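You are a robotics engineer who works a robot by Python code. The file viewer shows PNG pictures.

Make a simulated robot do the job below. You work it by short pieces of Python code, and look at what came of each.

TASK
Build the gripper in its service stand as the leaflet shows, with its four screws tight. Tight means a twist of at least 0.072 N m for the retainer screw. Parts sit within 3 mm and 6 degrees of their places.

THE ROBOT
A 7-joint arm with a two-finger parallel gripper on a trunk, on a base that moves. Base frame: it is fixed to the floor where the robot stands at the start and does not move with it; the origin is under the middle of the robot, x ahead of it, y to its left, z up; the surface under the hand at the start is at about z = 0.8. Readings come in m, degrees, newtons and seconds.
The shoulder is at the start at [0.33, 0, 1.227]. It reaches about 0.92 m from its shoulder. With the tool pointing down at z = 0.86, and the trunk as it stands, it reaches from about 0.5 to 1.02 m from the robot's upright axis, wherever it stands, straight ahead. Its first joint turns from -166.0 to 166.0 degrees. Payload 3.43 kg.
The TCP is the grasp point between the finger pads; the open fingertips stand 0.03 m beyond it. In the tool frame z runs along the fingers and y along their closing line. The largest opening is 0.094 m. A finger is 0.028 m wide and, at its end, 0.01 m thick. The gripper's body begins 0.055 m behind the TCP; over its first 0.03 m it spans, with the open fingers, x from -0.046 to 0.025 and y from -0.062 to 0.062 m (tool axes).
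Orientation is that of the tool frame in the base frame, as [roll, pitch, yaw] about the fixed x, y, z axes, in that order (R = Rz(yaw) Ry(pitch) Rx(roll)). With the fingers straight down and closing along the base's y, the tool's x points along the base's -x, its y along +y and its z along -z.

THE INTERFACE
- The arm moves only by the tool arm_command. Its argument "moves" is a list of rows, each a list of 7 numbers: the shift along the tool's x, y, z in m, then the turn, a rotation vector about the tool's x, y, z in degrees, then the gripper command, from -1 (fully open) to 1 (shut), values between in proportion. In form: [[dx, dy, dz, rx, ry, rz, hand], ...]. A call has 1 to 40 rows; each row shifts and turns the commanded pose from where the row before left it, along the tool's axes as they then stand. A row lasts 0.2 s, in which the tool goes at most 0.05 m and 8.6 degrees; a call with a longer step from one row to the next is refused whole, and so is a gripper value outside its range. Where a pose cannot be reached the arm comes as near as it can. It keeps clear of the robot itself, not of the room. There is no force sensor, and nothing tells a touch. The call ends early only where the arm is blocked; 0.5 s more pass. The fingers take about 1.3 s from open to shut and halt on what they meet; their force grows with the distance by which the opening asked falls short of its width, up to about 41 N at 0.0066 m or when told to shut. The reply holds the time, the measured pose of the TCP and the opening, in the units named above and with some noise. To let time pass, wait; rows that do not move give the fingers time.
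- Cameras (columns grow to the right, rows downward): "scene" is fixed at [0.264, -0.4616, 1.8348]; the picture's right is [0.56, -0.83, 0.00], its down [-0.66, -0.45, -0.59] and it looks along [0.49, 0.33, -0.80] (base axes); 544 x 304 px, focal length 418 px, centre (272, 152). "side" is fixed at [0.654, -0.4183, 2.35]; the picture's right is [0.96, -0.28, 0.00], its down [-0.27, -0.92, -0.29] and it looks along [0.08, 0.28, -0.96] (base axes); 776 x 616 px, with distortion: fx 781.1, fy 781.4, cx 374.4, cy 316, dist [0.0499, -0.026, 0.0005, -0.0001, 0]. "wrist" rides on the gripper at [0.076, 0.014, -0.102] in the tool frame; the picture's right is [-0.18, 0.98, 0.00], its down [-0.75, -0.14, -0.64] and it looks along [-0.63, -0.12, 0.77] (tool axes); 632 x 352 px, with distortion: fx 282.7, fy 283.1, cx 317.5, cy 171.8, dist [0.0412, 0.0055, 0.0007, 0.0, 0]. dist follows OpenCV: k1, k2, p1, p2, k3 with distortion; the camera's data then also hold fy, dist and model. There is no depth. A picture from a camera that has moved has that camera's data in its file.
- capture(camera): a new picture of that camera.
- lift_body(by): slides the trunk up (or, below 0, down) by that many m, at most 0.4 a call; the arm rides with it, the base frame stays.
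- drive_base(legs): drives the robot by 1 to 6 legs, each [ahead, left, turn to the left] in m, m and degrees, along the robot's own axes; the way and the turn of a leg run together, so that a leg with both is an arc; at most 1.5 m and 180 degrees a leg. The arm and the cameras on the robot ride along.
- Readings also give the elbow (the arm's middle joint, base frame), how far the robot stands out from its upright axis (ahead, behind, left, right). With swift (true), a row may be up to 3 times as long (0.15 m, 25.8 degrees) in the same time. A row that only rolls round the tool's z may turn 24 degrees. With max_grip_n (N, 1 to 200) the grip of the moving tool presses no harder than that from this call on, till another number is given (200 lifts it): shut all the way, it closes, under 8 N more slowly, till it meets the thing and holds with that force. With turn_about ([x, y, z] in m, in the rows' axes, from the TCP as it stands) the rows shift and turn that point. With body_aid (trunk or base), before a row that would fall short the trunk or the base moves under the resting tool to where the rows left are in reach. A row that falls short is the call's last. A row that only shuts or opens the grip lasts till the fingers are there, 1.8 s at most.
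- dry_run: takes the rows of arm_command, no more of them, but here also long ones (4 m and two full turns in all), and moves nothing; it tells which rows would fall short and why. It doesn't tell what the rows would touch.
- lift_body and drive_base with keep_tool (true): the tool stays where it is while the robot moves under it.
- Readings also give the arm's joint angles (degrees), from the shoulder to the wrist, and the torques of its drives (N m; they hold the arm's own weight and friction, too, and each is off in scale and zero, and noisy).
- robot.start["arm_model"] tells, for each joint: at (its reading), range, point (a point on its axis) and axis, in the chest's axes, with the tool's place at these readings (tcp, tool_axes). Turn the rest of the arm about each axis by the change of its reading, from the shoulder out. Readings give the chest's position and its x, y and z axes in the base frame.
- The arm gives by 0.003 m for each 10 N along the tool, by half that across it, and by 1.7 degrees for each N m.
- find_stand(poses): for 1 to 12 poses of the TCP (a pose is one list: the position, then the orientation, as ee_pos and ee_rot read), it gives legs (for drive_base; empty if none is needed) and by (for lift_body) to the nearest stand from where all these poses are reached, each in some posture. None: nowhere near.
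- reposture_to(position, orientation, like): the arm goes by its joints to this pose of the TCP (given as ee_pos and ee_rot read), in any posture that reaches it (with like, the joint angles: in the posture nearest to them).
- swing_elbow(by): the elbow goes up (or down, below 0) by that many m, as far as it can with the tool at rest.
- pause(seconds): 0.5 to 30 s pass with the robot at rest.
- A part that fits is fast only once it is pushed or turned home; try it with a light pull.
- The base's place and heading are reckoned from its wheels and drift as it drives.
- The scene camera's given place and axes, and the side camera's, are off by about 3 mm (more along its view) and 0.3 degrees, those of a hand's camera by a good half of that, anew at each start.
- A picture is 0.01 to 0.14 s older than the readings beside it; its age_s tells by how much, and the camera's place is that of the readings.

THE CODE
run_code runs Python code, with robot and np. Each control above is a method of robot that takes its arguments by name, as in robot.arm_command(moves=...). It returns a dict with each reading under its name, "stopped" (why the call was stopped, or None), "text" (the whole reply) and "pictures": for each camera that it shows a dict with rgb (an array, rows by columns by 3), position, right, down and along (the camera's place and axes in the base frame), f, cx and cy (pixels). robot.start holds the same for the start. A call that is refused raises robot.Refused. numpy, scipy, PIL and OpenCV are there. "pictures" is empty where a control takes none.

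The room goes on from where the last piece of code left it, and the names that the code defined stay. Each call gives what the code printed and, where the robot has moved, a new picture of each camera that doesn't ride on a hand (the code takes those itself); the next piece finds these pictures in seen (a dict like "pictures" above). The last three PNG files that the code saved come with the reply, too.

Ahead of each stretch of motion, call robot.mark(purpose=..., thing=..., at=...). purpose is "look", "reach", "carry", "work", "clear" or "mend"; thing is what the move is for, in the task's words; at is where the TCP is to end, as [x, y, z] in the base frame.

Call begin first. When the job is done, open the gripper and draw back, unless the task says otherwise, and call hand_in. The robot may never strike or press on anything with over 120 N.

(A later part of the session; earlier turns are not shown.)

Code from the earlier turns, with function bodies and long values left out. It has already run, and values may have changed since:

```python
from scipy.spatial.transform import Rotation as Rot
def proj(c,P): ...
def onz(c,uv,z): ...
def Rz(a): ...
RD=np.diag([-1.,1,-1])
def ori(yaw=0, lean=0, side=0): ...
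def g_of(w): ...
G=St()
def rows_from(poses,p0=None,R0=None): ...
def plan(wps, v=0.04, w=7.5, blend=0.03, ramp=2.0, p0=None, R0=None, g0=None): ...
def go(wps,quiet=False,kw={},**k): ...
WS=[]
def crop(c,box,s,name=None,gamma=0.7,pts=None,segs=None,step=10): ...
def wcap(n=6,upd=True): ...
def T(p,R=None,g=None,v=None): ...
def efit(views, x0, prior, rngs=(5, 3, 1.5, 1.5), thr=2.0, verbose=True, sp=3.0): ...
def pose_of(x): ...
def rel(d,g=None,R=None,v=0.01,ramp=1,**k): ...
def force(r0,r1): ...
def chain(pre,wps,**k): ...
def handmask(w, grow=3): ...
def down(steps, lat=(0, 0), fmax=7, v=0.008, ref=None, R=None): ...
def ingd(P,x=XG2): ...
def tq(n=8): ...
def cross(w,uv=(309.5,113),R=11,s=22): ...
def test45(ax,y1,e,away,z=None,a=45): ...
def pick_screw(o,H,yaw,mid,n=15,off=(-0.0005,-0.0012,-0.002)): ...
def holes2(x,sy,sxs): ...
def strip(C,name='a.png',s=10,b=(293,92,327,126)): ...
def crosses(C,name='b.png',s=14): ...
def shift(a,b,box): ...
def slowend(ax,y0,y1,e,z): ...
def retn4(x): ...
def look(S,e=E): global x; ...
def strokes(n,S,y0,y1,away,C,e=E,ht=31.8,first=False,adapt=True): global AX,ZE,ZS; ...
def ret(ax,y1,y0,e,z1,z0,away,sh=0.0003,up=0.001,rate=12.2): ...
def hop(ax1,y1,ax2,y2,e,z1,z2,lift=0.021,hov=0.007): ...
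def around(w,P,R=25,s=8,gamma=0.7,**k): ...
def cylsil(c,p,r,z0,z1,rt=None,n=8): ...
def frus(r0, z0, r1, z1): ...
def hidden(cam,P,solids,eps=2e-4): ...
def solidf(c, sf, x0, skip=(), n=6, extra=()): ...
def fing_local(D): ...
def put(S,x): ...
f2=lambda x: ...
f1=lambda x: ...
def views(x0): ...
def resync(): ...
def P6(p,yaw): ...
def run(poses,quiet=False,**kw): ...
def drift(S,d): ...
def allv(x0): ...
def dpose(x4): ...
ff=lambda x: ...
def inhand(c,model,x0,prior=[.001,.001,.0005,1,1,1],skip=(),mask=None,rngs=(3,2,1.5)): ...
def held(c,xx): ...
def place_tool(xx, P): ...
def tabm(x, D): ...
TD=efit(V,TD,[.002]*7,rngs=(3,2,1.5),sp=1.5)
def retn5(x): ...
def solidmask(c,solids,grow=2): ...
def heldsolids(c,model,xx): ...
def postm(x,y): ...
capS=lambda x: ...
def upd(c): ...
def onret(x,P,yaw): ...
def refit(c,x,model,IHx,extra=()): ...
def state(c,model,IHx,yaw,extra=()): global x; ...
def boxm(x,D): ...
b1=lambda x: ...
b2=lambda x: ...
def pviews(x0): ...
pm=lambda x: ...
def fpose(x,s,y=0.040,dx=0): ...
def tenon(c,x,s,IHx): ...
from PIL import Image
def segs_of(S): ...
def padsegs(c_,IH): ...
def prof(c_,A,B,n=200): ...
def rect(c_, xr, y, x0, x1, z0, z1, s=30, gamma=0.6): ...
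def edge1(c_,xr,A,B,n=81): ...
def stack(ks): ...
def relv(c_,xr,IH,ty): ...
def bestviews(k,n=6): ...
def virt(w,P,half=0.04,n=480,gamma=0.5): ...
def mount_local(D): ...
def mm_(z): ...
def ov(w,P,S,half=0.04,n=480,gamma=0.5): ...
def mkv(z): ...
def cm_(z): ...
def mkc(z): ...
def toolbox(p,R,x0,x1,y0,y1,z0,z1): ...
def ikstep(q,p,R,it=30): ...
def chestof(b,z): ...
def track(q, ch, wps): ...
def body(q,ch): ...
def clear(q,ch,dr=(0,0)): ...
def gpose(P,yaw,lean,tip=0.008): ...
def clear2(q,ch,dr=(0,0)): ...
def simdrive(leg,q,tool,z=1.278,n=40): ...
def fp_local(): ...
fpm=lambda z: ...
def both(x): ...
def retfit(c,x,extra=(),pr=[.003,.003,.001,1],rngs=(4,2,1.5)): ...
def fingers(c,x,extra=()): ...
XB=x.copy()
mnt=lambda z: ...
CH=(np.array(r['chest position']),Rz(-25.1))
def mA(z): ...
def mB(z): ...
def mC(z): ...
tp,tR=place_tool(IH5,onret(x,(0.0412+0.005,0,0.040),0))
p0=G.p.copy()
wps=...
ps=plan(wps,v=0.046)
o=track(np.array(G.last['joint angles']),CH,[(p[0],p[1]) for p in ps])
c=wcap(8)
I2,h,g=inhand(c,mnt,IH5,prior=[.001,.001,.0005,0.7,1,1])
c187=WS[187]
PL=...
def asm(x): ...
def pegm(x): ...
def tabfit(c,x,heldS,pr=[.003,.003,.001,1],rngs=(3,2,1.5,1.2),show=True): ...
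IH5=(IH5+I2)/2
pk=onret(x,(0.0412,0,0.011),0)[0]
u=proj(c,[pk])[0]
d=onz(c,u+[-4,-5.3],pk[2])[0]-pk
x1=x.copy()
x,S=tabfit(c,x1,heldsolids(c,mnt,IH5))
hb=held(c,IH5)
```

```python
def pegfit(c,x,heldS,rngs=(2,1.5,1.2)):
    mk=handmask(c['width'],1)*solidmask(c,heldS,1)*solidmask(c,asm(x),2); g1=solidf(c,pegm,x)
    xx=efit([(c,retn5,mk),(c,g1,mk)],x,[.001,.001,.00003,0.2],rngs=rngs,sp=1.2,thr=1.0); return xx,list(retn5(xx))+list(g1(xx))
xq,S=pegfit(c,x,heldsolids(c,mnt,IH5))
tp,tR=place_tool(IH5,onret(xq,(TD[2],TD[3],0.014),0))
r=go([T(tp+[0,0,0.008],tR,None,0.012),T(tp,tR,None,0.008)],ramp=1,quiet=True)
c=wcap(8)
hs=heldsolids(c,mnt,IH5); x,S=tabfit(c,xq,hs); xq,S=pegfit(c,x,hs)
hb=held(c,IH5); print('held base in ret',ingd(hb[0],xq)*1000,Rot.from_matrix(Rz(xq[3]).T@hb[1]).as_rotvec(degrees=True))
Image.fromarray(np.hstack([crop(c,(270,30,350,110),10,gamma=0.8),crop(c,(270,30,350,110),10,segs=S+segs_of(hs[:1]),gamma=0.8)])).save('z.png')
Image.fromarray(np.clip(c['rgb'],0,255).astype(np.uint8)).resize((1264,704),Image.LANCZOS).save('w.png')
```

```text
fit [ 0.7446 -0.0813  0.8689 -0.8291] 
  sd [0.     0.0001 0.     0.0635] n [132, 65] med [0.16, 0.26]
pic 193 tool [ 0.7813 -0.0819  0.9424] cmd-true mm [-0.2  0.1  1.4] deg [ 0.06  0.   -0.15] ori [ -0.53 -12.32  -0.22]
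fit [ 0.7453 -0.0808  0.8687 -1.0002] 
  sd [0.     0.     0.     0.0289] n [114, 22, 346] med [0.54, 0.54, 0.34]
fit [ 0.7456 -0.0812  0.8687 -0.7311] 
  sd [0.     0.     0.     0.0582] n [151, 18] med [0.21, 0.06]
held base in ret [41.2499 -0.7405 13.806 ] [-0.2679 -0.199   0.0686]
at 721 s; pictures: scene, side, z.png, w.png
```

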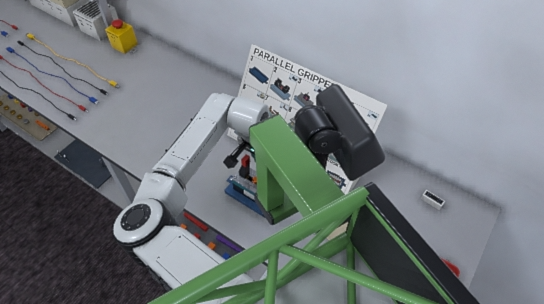

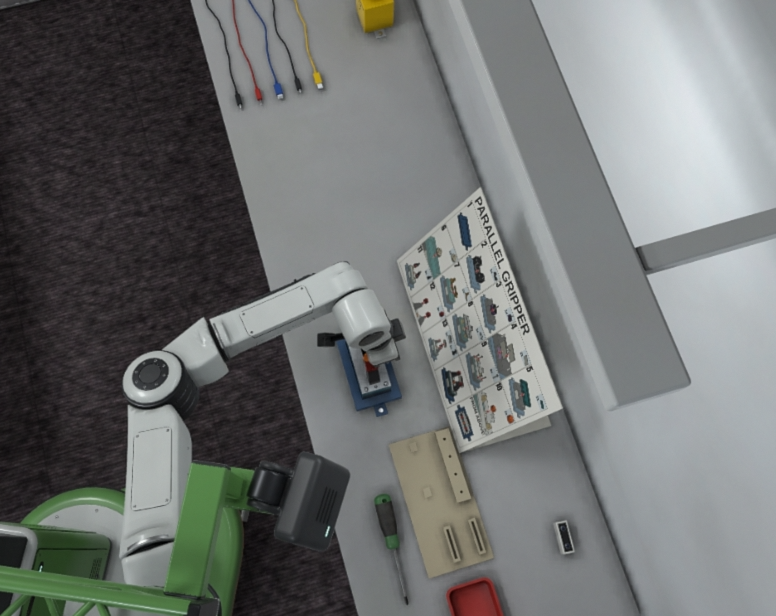

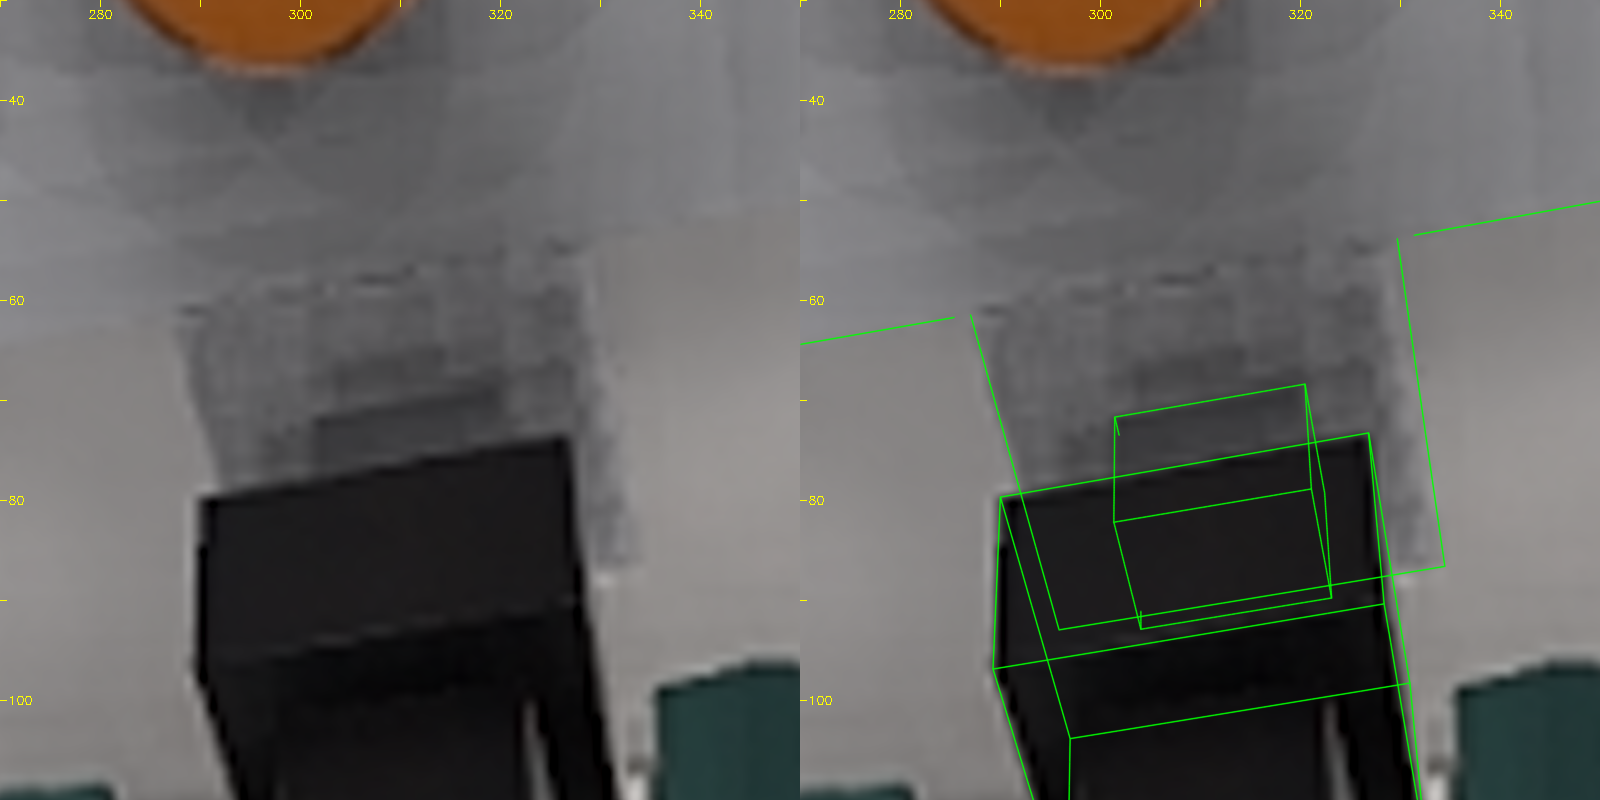

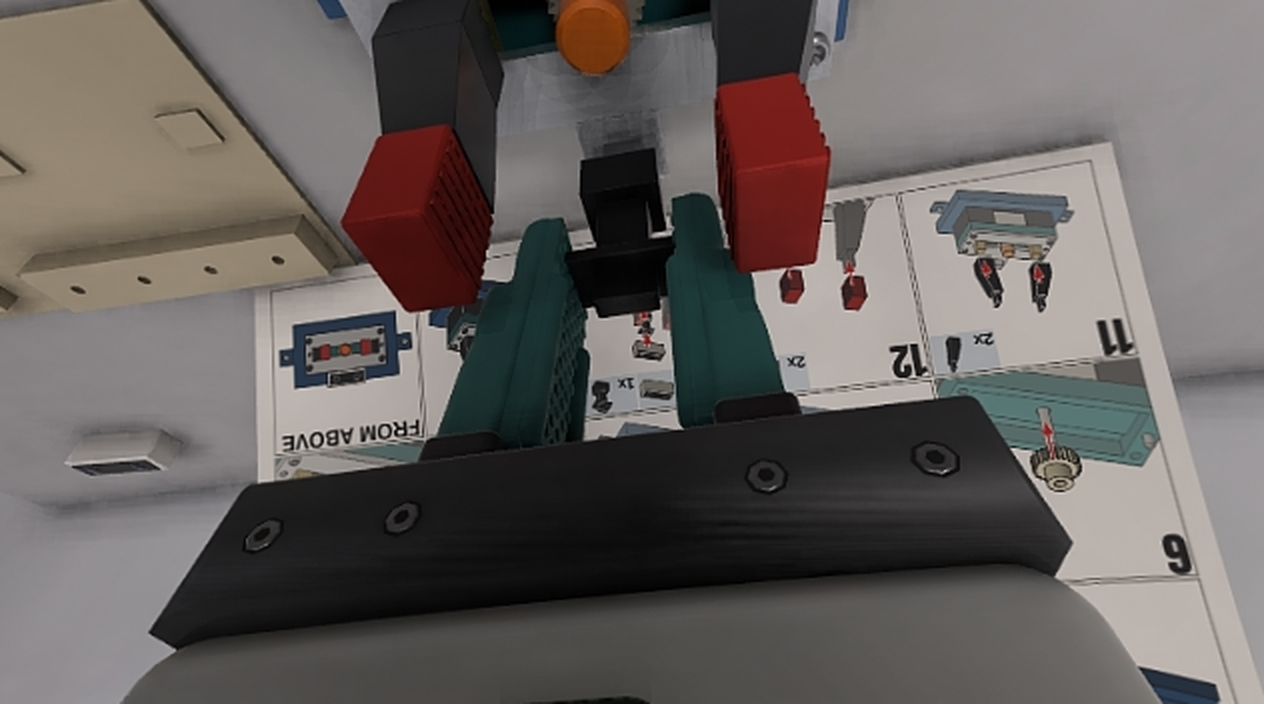

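```python
r0=G.last
F=down([0.0065],lat=(0.0,0.0008),fmax=5,v=0.003)
c=wcap(6,upd=False)
hs=heldsolids(c,mnt,IH5); x,S=tabfit(c,xq,hs); xq,S=pegfit(c,x,hs)
hb=held(c,IH5); print('held base in ret',ingd(hb[0],xq)*1000,Rot.from_matrix(Rz(xq[3]).T@hb[1]).as_rotvec(degrees=True))
I2,h,g=inhand(c,mnt,IH5,prior=[.001,.001,.0005,0.7,1,1])
Image.fromarray(np.hstack([crop(c,(270,30,350,110),10,gamma=0.8),crop(c,(270,30,350,110),10,segs=S+segs_of(hs[:1]),gamma=0.8)])).save('z.png')
```

```text
down 6.5 mm  F [-0.2 -0.6  3.1] lag mm [-0.5  0.6  4.8] w 0.0267 None
pic 194 tool [ 0.7799 -0.0808  0.9396] cmd-true mm [ 1.2 -0.1 -2.2] deg [ 0.08  0.01 -0.13] ori [ -0.54 -12.32  -0.25]
fit [ 0.744  -0.081   0.8694 -0.9763] 
  sd [0.     0.     0.     0.0285] n [134, 14, 356] med [0.61, 0.48, 0.29]
fit [ 0.7443 -0.0817  0.8694 -0.7689] 
  sd [0.     0.     0.     0.0563] n [172, 15] med [0.23, 0.14]
held base in ret [41.0588  0.7206 10.2415] [-0.2809 -0.2043  0.0834]
fit [ -0.0001   0.0073  -0.0598 -90.2802   0.2154  12.1338] 
  sd [0.0001 0.0001 0.0003 0.2439 0.13   0.1542] n [190] med [0.21]
at 722 s; pictures: scene, side, z.png
```

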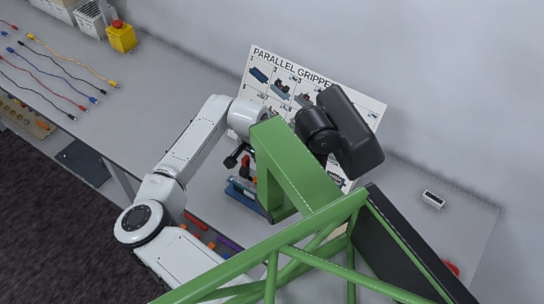

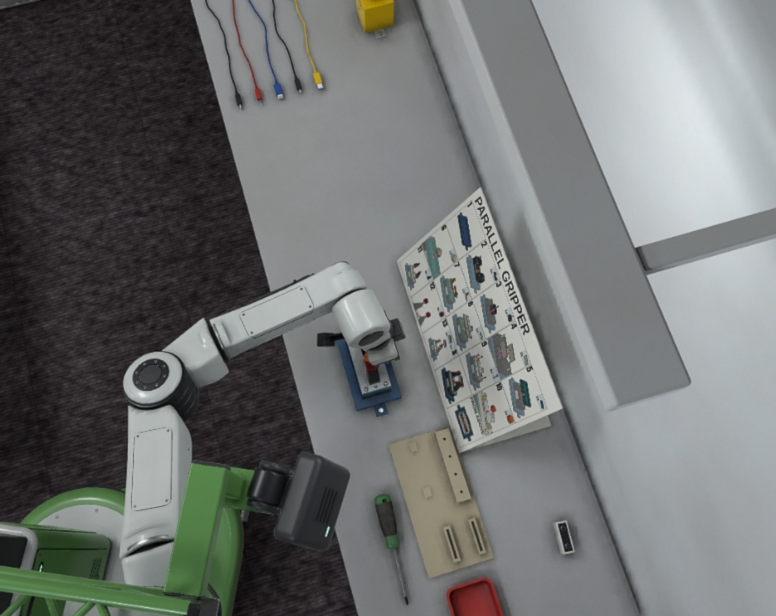

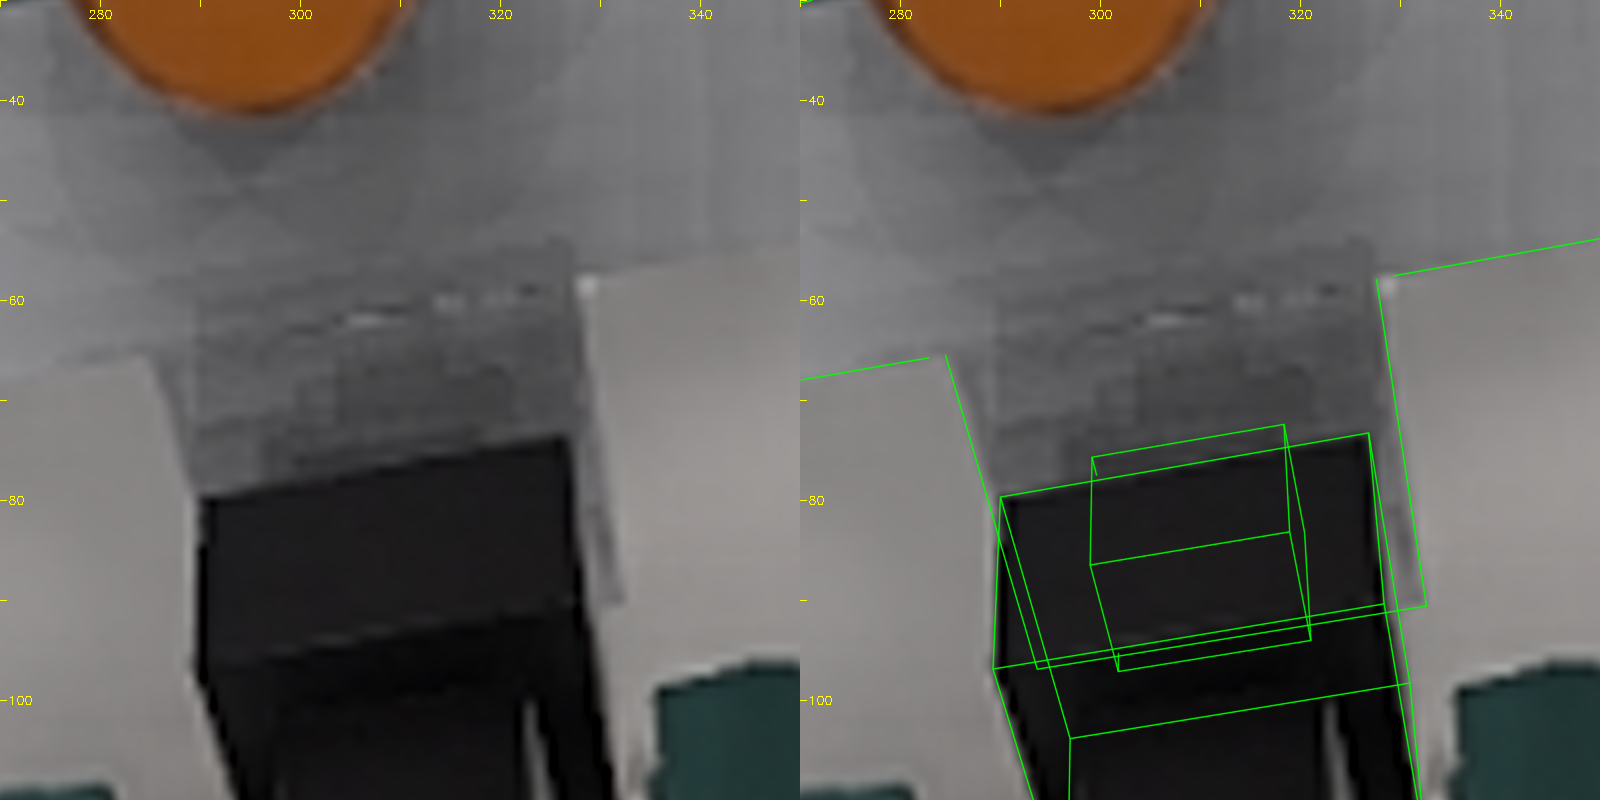

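```python
robot.mark(purpose='mend',thing='camera mount',at=[0.780,-0.0815,0.929])
p0=G.p.copy()
r=go([(p0+[0,-0.0002,0.0025],None,None,0.004),(p0+[0.0001,-0.0007,0.0025],None,None,0.001),(p0+[0.0001,-0.0007,-0.001],None,None,0.003)],ramp=1,quiet=True,blend=0); print(force(r0,r))
def mstate(c):
    global x,xq
    hs=heldsolids(c,mnt,IH5); x,S=tabfit(c,xq,hs); xq,S=pegfit(c,x,hs)
    hb=held(c,IH5); print('held base in ret',ingd(hb[0],xq)*1000,Rot.from_matrix(Rz(xq[3]).T@hb[1]).as_rotvec(degrees=True))
    Image.fromarray(np.hstack([crop(c,(270,30,350,110),8,gamma=0.8),crop(c,(270,30,350,110),8,segs=S+segs_of(hs[:1]),gamma=0.8)])).save('z.png')
c=wcap(6,upd=False); mstate(c)
```

```text
[-0.6  1.  -0.9]
pic 195 tool [ 0.7811 -0.082   0.9347] cmd-true mm [0.  0.4 1.7] deg [-0.03 -0.11 -0.14] ori [ -0.44 -12.2   -0.24]
fit [ 0.7443 -0.0815  0.8683 -0.9366] 
  sd [0.     0.     0.     0.0273] n [140, 1, 361] med [0.52, 0.75, 0.27]
fit [ 0.7445 -0.0821  0.8683 -0.7553] 
  sd [0.     0.     0.     0.0512] n [165, 0] med [0.21, nan]
held base in ret [41.9992  0.1269  6.4482] [-0.1774 -0.0827  0.0839]
at 723 s; pictures: scene, side, z.png
```

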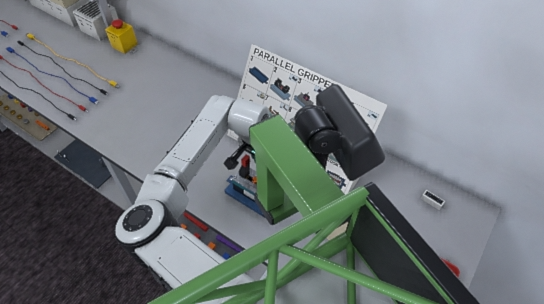

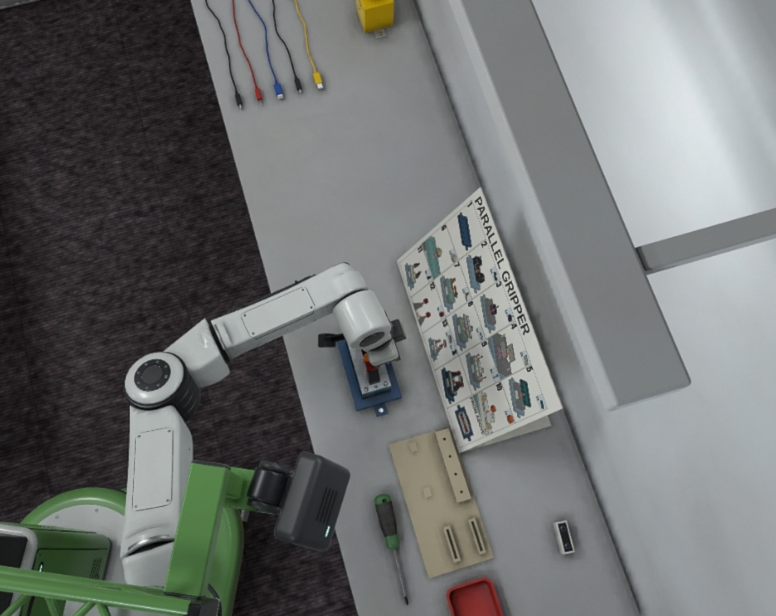

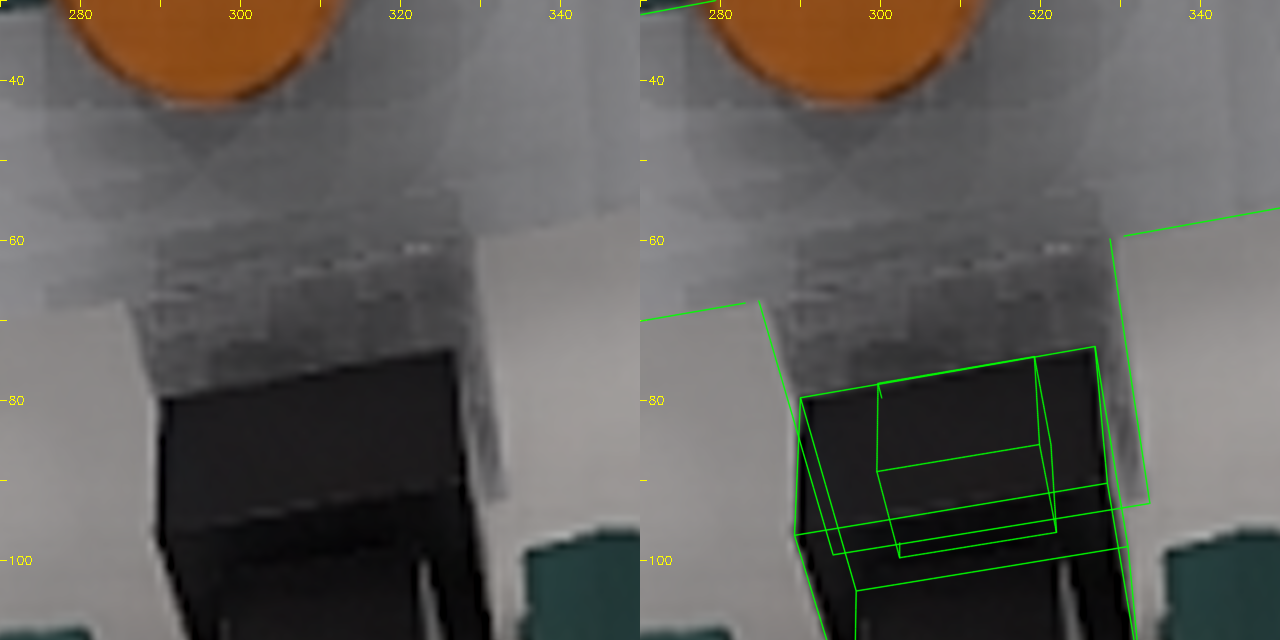

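```python
robot.mark(purpose='work',thing='camera mount',at=[0.7805,-0.082,0.9285])
r0=G.last; c0=c
F=down([0.0095,0.002],lat=(-0.0004,0),fmax=10,v=0.008)
c=wcap(6,upd=False); mstate(c); zs=c['tool'][0][2]
Image.fromarray(np.clip(c['rgb'],0,255).astype(np.uint8)).resize((1264,704),Image.LANCZOS).save('w.png')
```

```text
down 9.5 mm  F [ 2.4 -0.2  2.7] lag mm [ 1.5 -0.7  4.4] w 0.0267 None
down 11.5 mm  F [ 0.6 -1.5  8. ] lag mm [ 1.5 -0.7  6.4] w 0.0267 None
pic 196 tool [ 0.7808 -0.0817  0.9285] cmd-true mm [-0.1  0.1 -3.6] deg [-0.07 -0.19 -0.13] ori [ -0.4  -12.13  -0.26]
fit [ 0.7443 -0.0812  0.8691 -0.904 ] 
  sd [0.     0.     0.     0.0261] n [149, 0, 324] med [0.5, nan, 0.23]
fit [ 0.7446 -0.0817  0.8691 -0.7321] 
  sd [0.     0.     0.     0.0483] n [167, 0] med [0.19, nan]
held base in ret [41.6115  0.0742 -0.4628] [-0.1419 -0.0087  0.0471]
at 724 s; pictures: scene, side, z.png, w.png
```

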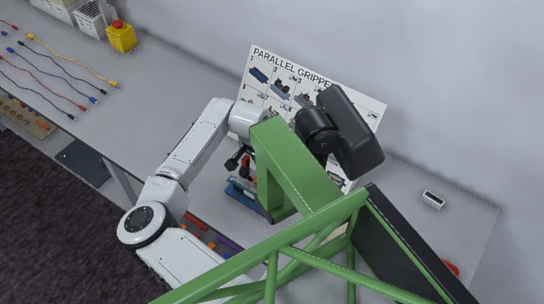

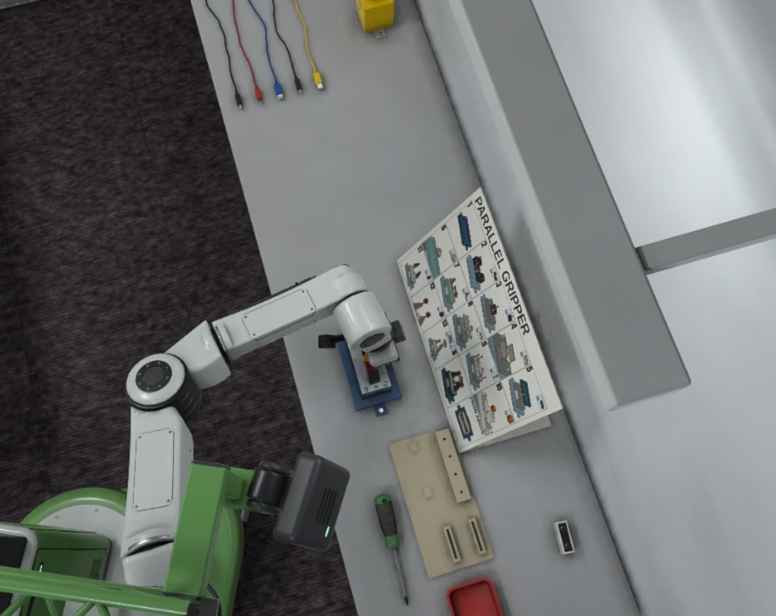

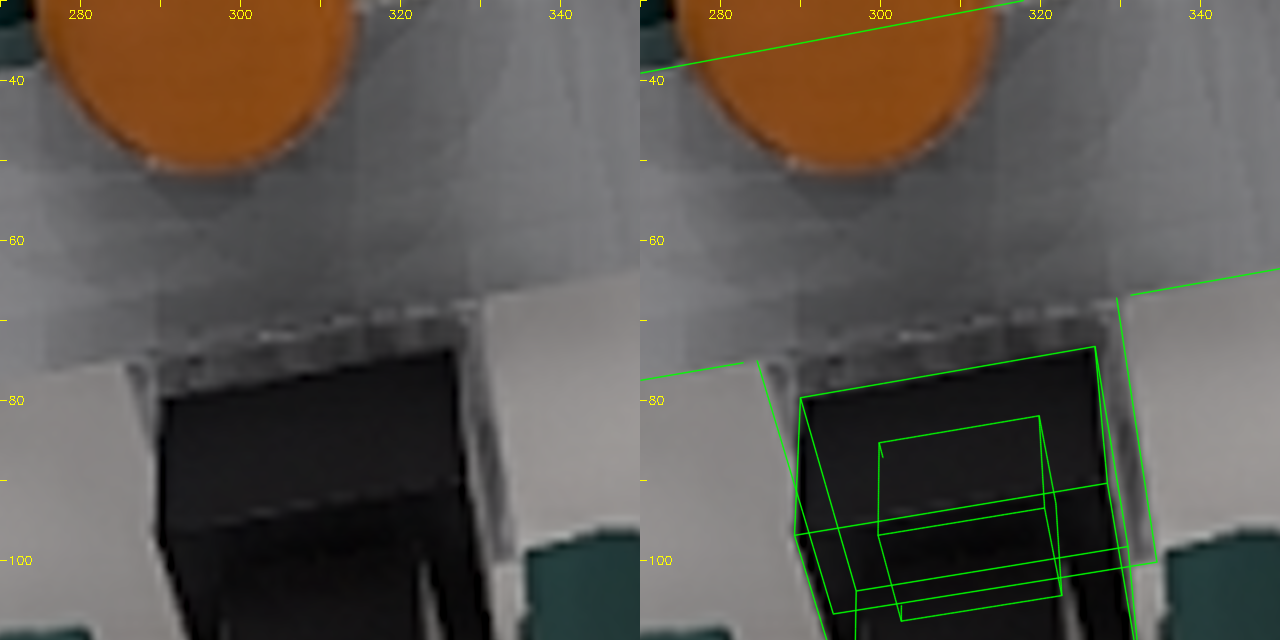

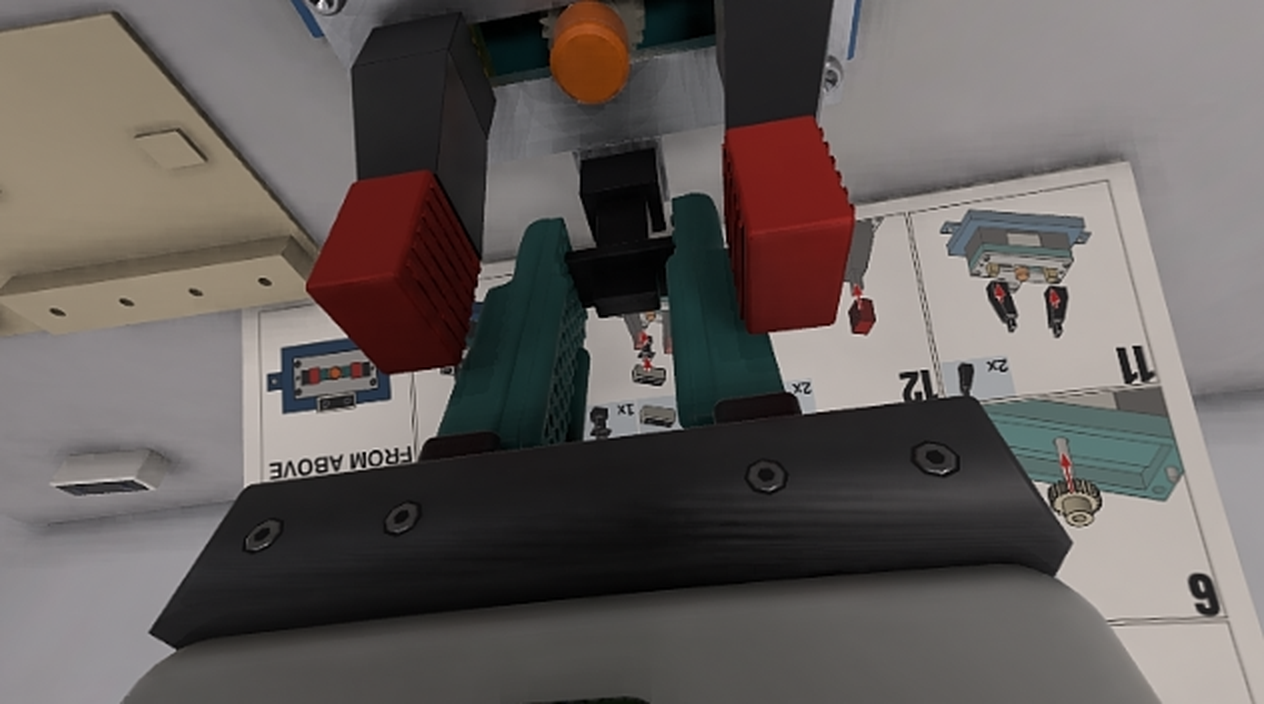

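```python
r=rel([0,0,-0.002],v=0.006,quiet=True); print(force(r0,r))
r=go([(np.r_[G.p[:2],zs+0.0036],None,None,0.015)],ramp=1,quiet=True); print(force(r0,r))
c=wcap(6,upd=False); mstate(c)
I2,h,g=inhand(c,mnt,IH5,prior=[.001,.001,.0005,0.7,1,1])
```

```text
[ 1.5 -3.5 14.4]
[ 0.7 -0.4 -4.8]
pic 197 tool [ 0.7794 -0.0814  0.9289] cmd-true mm [ 1.3 -0.2  3.2] deg [-0.02  0.12 -0.15] ori [ -0.45 -12.43  -0.24]
fit [ 0.7436 -0.0811  0.8688 -1.0102] 
  sd [0.     0.     0.     0.0501] n [152, 0, 175] med [0.38, nan, 0.17]
fit [ 0.7436 -0.0816  0.8688 -0.7576] 
  sd [0.     0.     0.     0.0513] n [165, 0] med [0.28, nan]
held base in ret [41.5004  0.1396  0.2194] [-0.1852 -0.3167  0.0913]
fit [ -0.0001   0.0074  -0.0599 -90.224    0.2378  12.3811] 
  sd [0.0001 0.0001 0.0003 0.2393 0.132  0.1486] n [187] med [0.21]
at 726 s; pictures: scene, side, z.png
```

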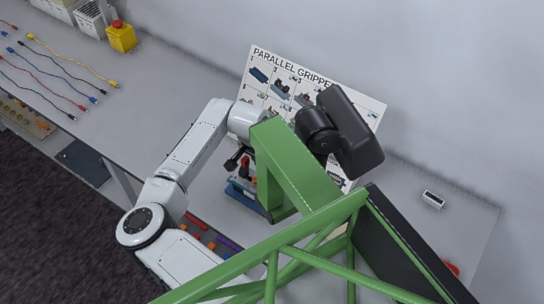

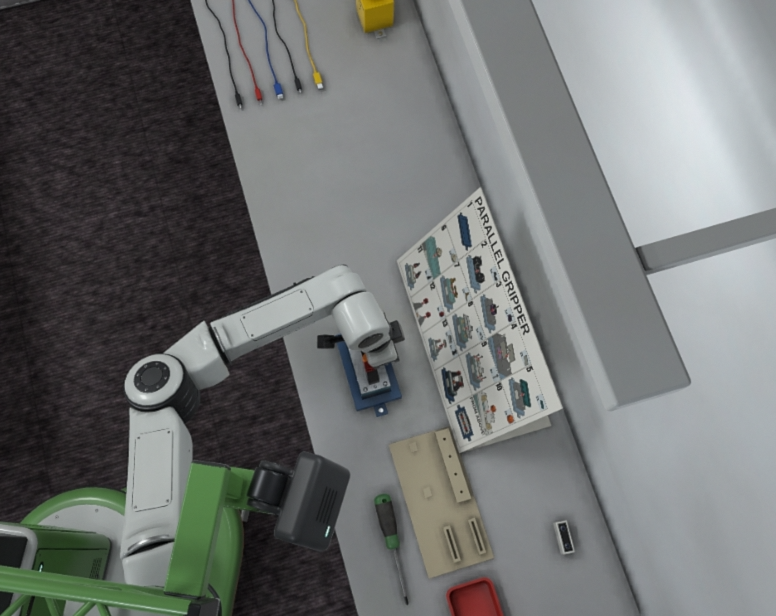

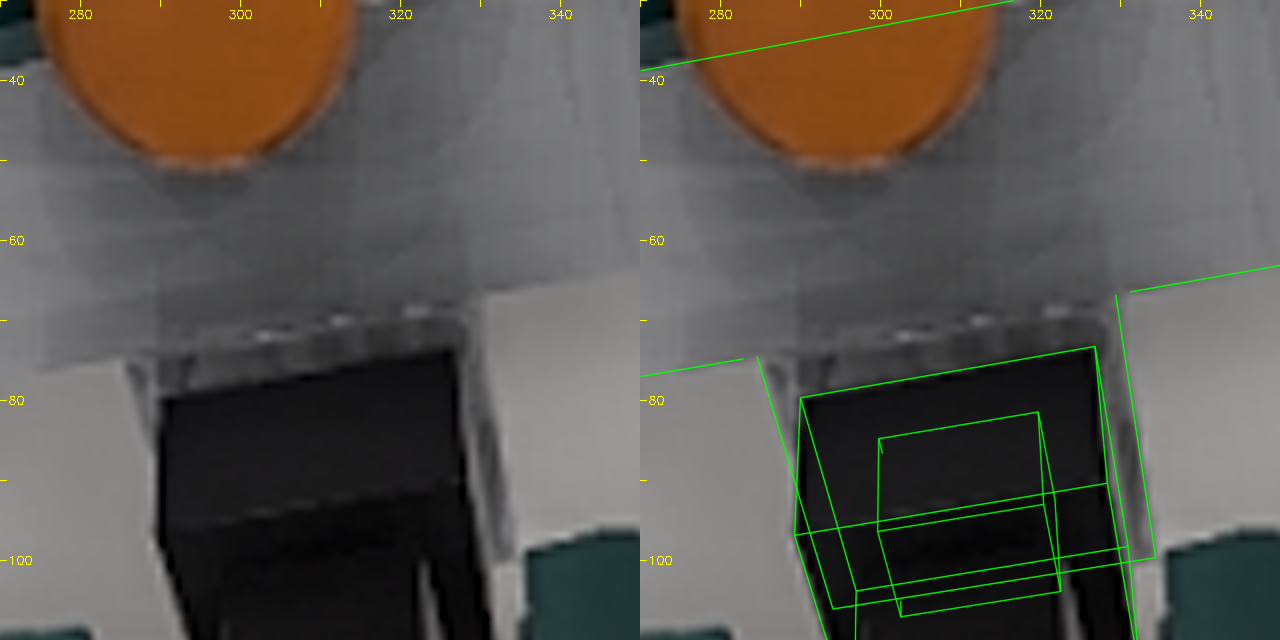

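```python
def cam_segs(c_,z,D,z0=None,D0=None):
    pass
def camf(w,fn,z0,skip=()):
    # fn(z)->(pose6,D) with D=(a,b,h,pa,pb,ph,lens y,lens r)
    g=solidf(w,lambda z:boxm(fn(z)[0],fn(z)[1][:3]),z0,skip)
    def f(z):
        P,D=fn(z); p,R=pose_of(P); a,b,h=D[3],D[4],D[5]
        Q=np.array([(-a,-b,h),(a,-b,h),(a,b,h),(-a,b,h)])@R.T+p
        return np.concatenate([g(z),np.array([(Q[i],Q[(i+1)%4]) for i in range(4)])])
    return f
fA=lambda z:(np.r_[z[0:2],0.8,z[2],0,0],z[6:]); fB=lambda z:(np.r_[z[3:5],0.8003,z[5],0,0],z[6:])
z0=np.r_[1.0045,-0.5035,-5.9,1.005,-0.4965,-4.5,0.011,0.029,0.0225,0.008,0.026,0.023]
ks=[(189,fA),(190,fA),(22,fB),(44,fB)]
def show_cam(z):
    o=[]
    for k,f in ks:
        P=f(z)[0][:3]+[0,0,0.012]; o.append(ov(WS[k],P,camf(WS[k],f,z)(z),half=0.04,n=720,gamma=1))
    Image.fromarray(np.vstack([np.hstack(o[:2]),np.hstack(o[2:])])).save('z.png')
show_cam(z0)
```

```text
at 726 s; pictures: z.png
```

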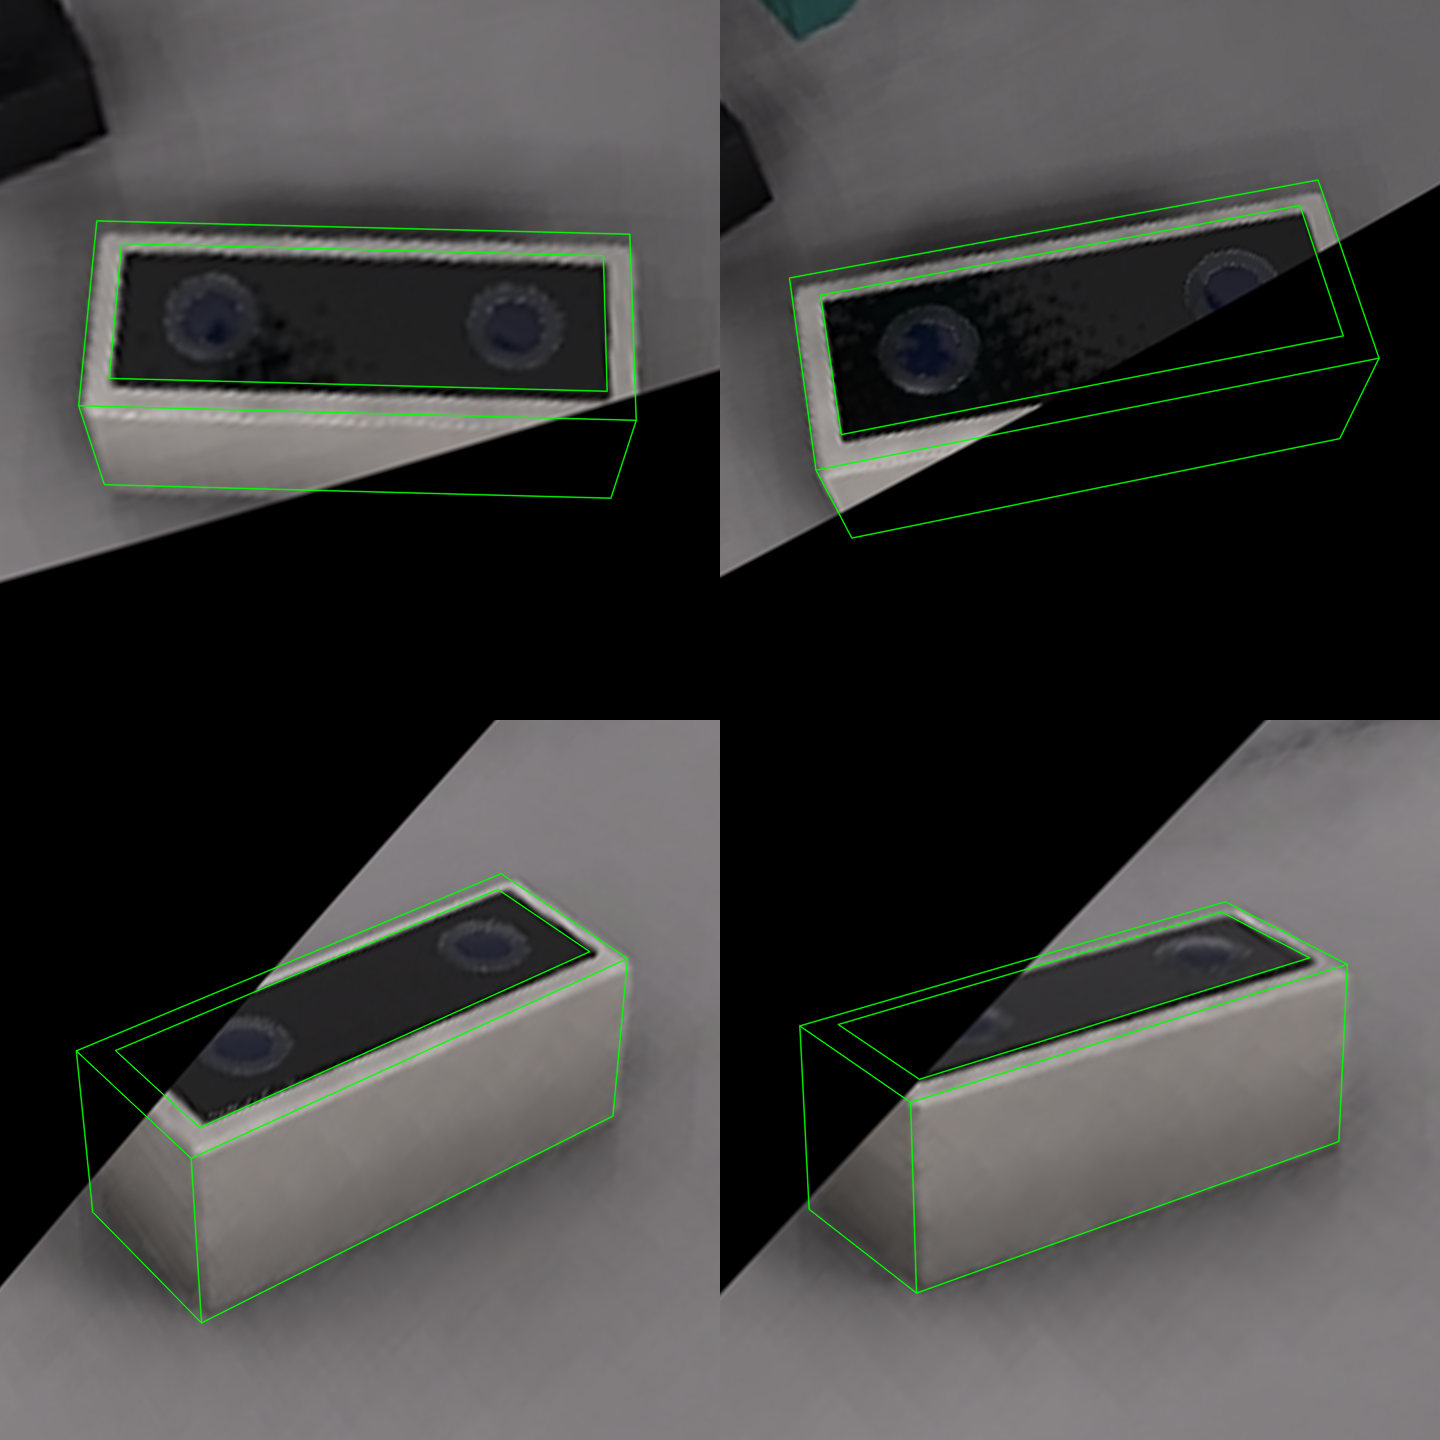

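```python
CSK=[(0,4),(0,5),(0,6),(0,7)]
z0=np.r_[1.0038,-0.5035,-5.9,1.005,-0.4968,-4.5,0.011,0.029,0.022,0.008,0.026,0.0223]
zc=efit([(WS[k],camf(WS[k],f,z0,CSK),None) for k,f in ks],z0,[.002,.002,1,.002,.002,1,.0003,.0003,.0001,.0005,.0005,.0007],rngs=(2,1.5,1.2),sp=1.5,thr=1.5); CD=zc[6:].copy(); print(CD*1000)
XMT=xq.copy(); MOUNT_IN_RET=ingd(held(c,IH5)[0],xq)
gp,gR=gpose([zc[0],zc[1],0.8135],zc[2],12,tip=0.005)
hv=gp-gR[:,2]*0.036
pB=np.r_[G.p[:2],zs+0.0013]; G.off=np.array([-0.0003,-0.0005,0.0]); G.Roff=np.eye(3)
g38=g_of(0.037)
pre=[(pB,G.R,1),(pB,G.R,g38)]
tail=[(pB+[0.006,0,0.05],None,g38,0.03),T([0.82,-0.17,1.0],None,g_of(0.05)),T([0.87,-0.38,0.98],ori(-3,12),g_of(0.074)),T(hv+[-0.025,0.012,0.035],gR),T(hv,gR,None,0.02)]
ps=chain(pre,tail,v=0.047)
o=track(np.array(G.last['joint angles']),CH,[(p[0],p[1]) for p in ps]+[(gp,gR)])
for k in list(range(2,len(ps),2))+[len(ps)]: print('   ',(ps+[(gp,)])[k][0].round(3),o[k][0].round().astype(int),clear(o[k][0],CH,(0,-0.005)))
print(robot.dry_run(moves=rows_from(ps))['text'])
robot.mark(purpose='clear',thing='camera mount',at=list(pB+[0.006,0,0.05]))
run(ps[:5],quiet=True)
c=wcap(8,upd=False); cM=c
```

```text
fit [ 1.0039 -0.5037 -6.0821  1.0054 -0.4976 -5.7029  0.0113  0.0288  0.022   0.0082  0.0263  0.0222] 
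  sd [0.     0.     0.056  0.0001 0.     0.0737 0.0001 0.     0.0001 0.     0.     0.0001] n [167, 145, 248, 171] med [0.11, 0.08, 0.18, 0.18]
[11.2662 28.7892 22.      8.1581 26.2735 22.2057]
    [ 0.782 -0.082  0.937] [-115   70   88   81  -73  -76   10] wall 280 hand   leaf 142 hand   az    9
    [ 0.792 -0.098  0.978] [-114   74   86   84  -75  -80    6] wall 269 hand   leaf 153 hand   az    5
    [ 0.818 -0.172  0.996] [-108   75   86   91  -74  -82   -6] wall 243 hand   leaf 140 hand   az   -7
    [ 0.84  -0.256  0.992] [-101   74   87   96  -71  -83  -18] wall 221 hand   leaf 118 hand   az  -20
    [ 0.861 -0.341  0.983] [-91  73  87  98 -68 -84 -29] wall 195 link   leaf 100 hand   az  -31
    [ 0.898 -0.413  0.959] [-79  71  87  92 -65 -83 -33] wall 151 link   leaf  91 hand   az  -37
    [ 0.949 -0.471  0.92 ] [-67  69  87  78 -63 -79 -31] wall 100 link   leaf 101 link   az  -36
    [ 0.98  -0.498  0.888] [-59  67  85  66 -62 -74 -27] wall  72 link   leaf 103 link   az  -32
    [ 0.991 -0.503  0.873] [-56  67  85  61 -62 -72 -25] wall  64 link   leaf 103 link   az  -30
    [ 0.999 -0.503  0.838] [-54  64  85  54 -61 -68 -22] wall  60 link   leaf  95 fore   az  -27
every row is in reach
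pic 198 tool [ 0.7914 -0.0966  0.9781] cmd-true mm [ 0.9 -1.7 -0.2] deg [-0.02  0.2  -0.17] ori [ -0.44 -12.51  -0.22]
at 728 s; pictures: scene, side
```

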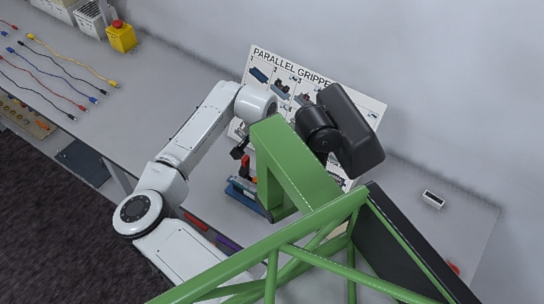

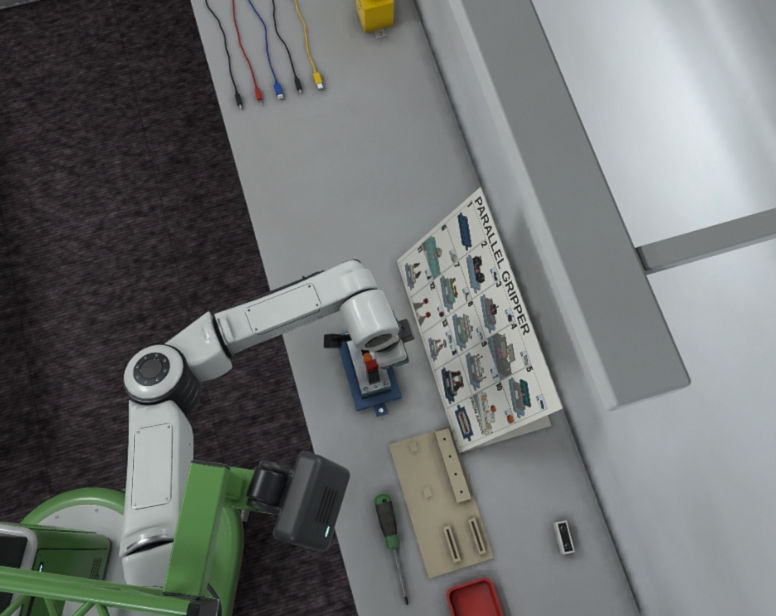

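```python
robot.mark(purpose='reach',thing='camera',at=list(gp))
r=go(tail[1:],v=0.047)
c=wcap(8)
fP=lambda z:(z,CD)
x0=np.r_[zc[:2],0.8,zc[2],0,0]; g=camf(c,fP,x0,CSK)
xc=efit([(c,g,handmask(c['width'],1))],x0,[.002,.002,.0004,1,.1,.1],rngs=(3,2,1.5,1.2),sp=1.5,thr=1.5)
Image.fromarray(around(c,xc[:3]+[0,0,.012],85,7,segs=g(xc),gamma=0.9)[200:-250]).save('z.png')
Image.fromarray(np.clip(cM['rgb'],0,255).astype(np.uint8)).resize((1264,704),Image.LANCZOS).save('w.png')
```

```text
t 731.3 pos [ 0.9922 -0.5036  0.8715] err mm [ 1.2 -0.7 -1.7] rot err [0.12 0.19 0.4 ] w 0.0736 stop None
   q [-56.1, 66.5, 84.4, 61.1, -61.4, -72.7, -25.7] tq [1.15, 17.23, -7.83, 4.74, -0.67, 0.01, 0.13]
pic 199 tool [ 0.9925 -0.5025  0.8718] cmd-true mm [-1.5 -0.3  1.4] deg [-0.2  -0.09 -0.41] ori [ -0.4  -11.89  -5.67]
fit [ 1.0041 -0.5045  0.8002 -5.9937  0.0333  0.1381] 
  sd [0.0001 0.0001 0.0002 0.1073 0.0964 0.0836] n [230] med [0.13]
at 731 s; pictures: scene, side, z.png, w.png
```

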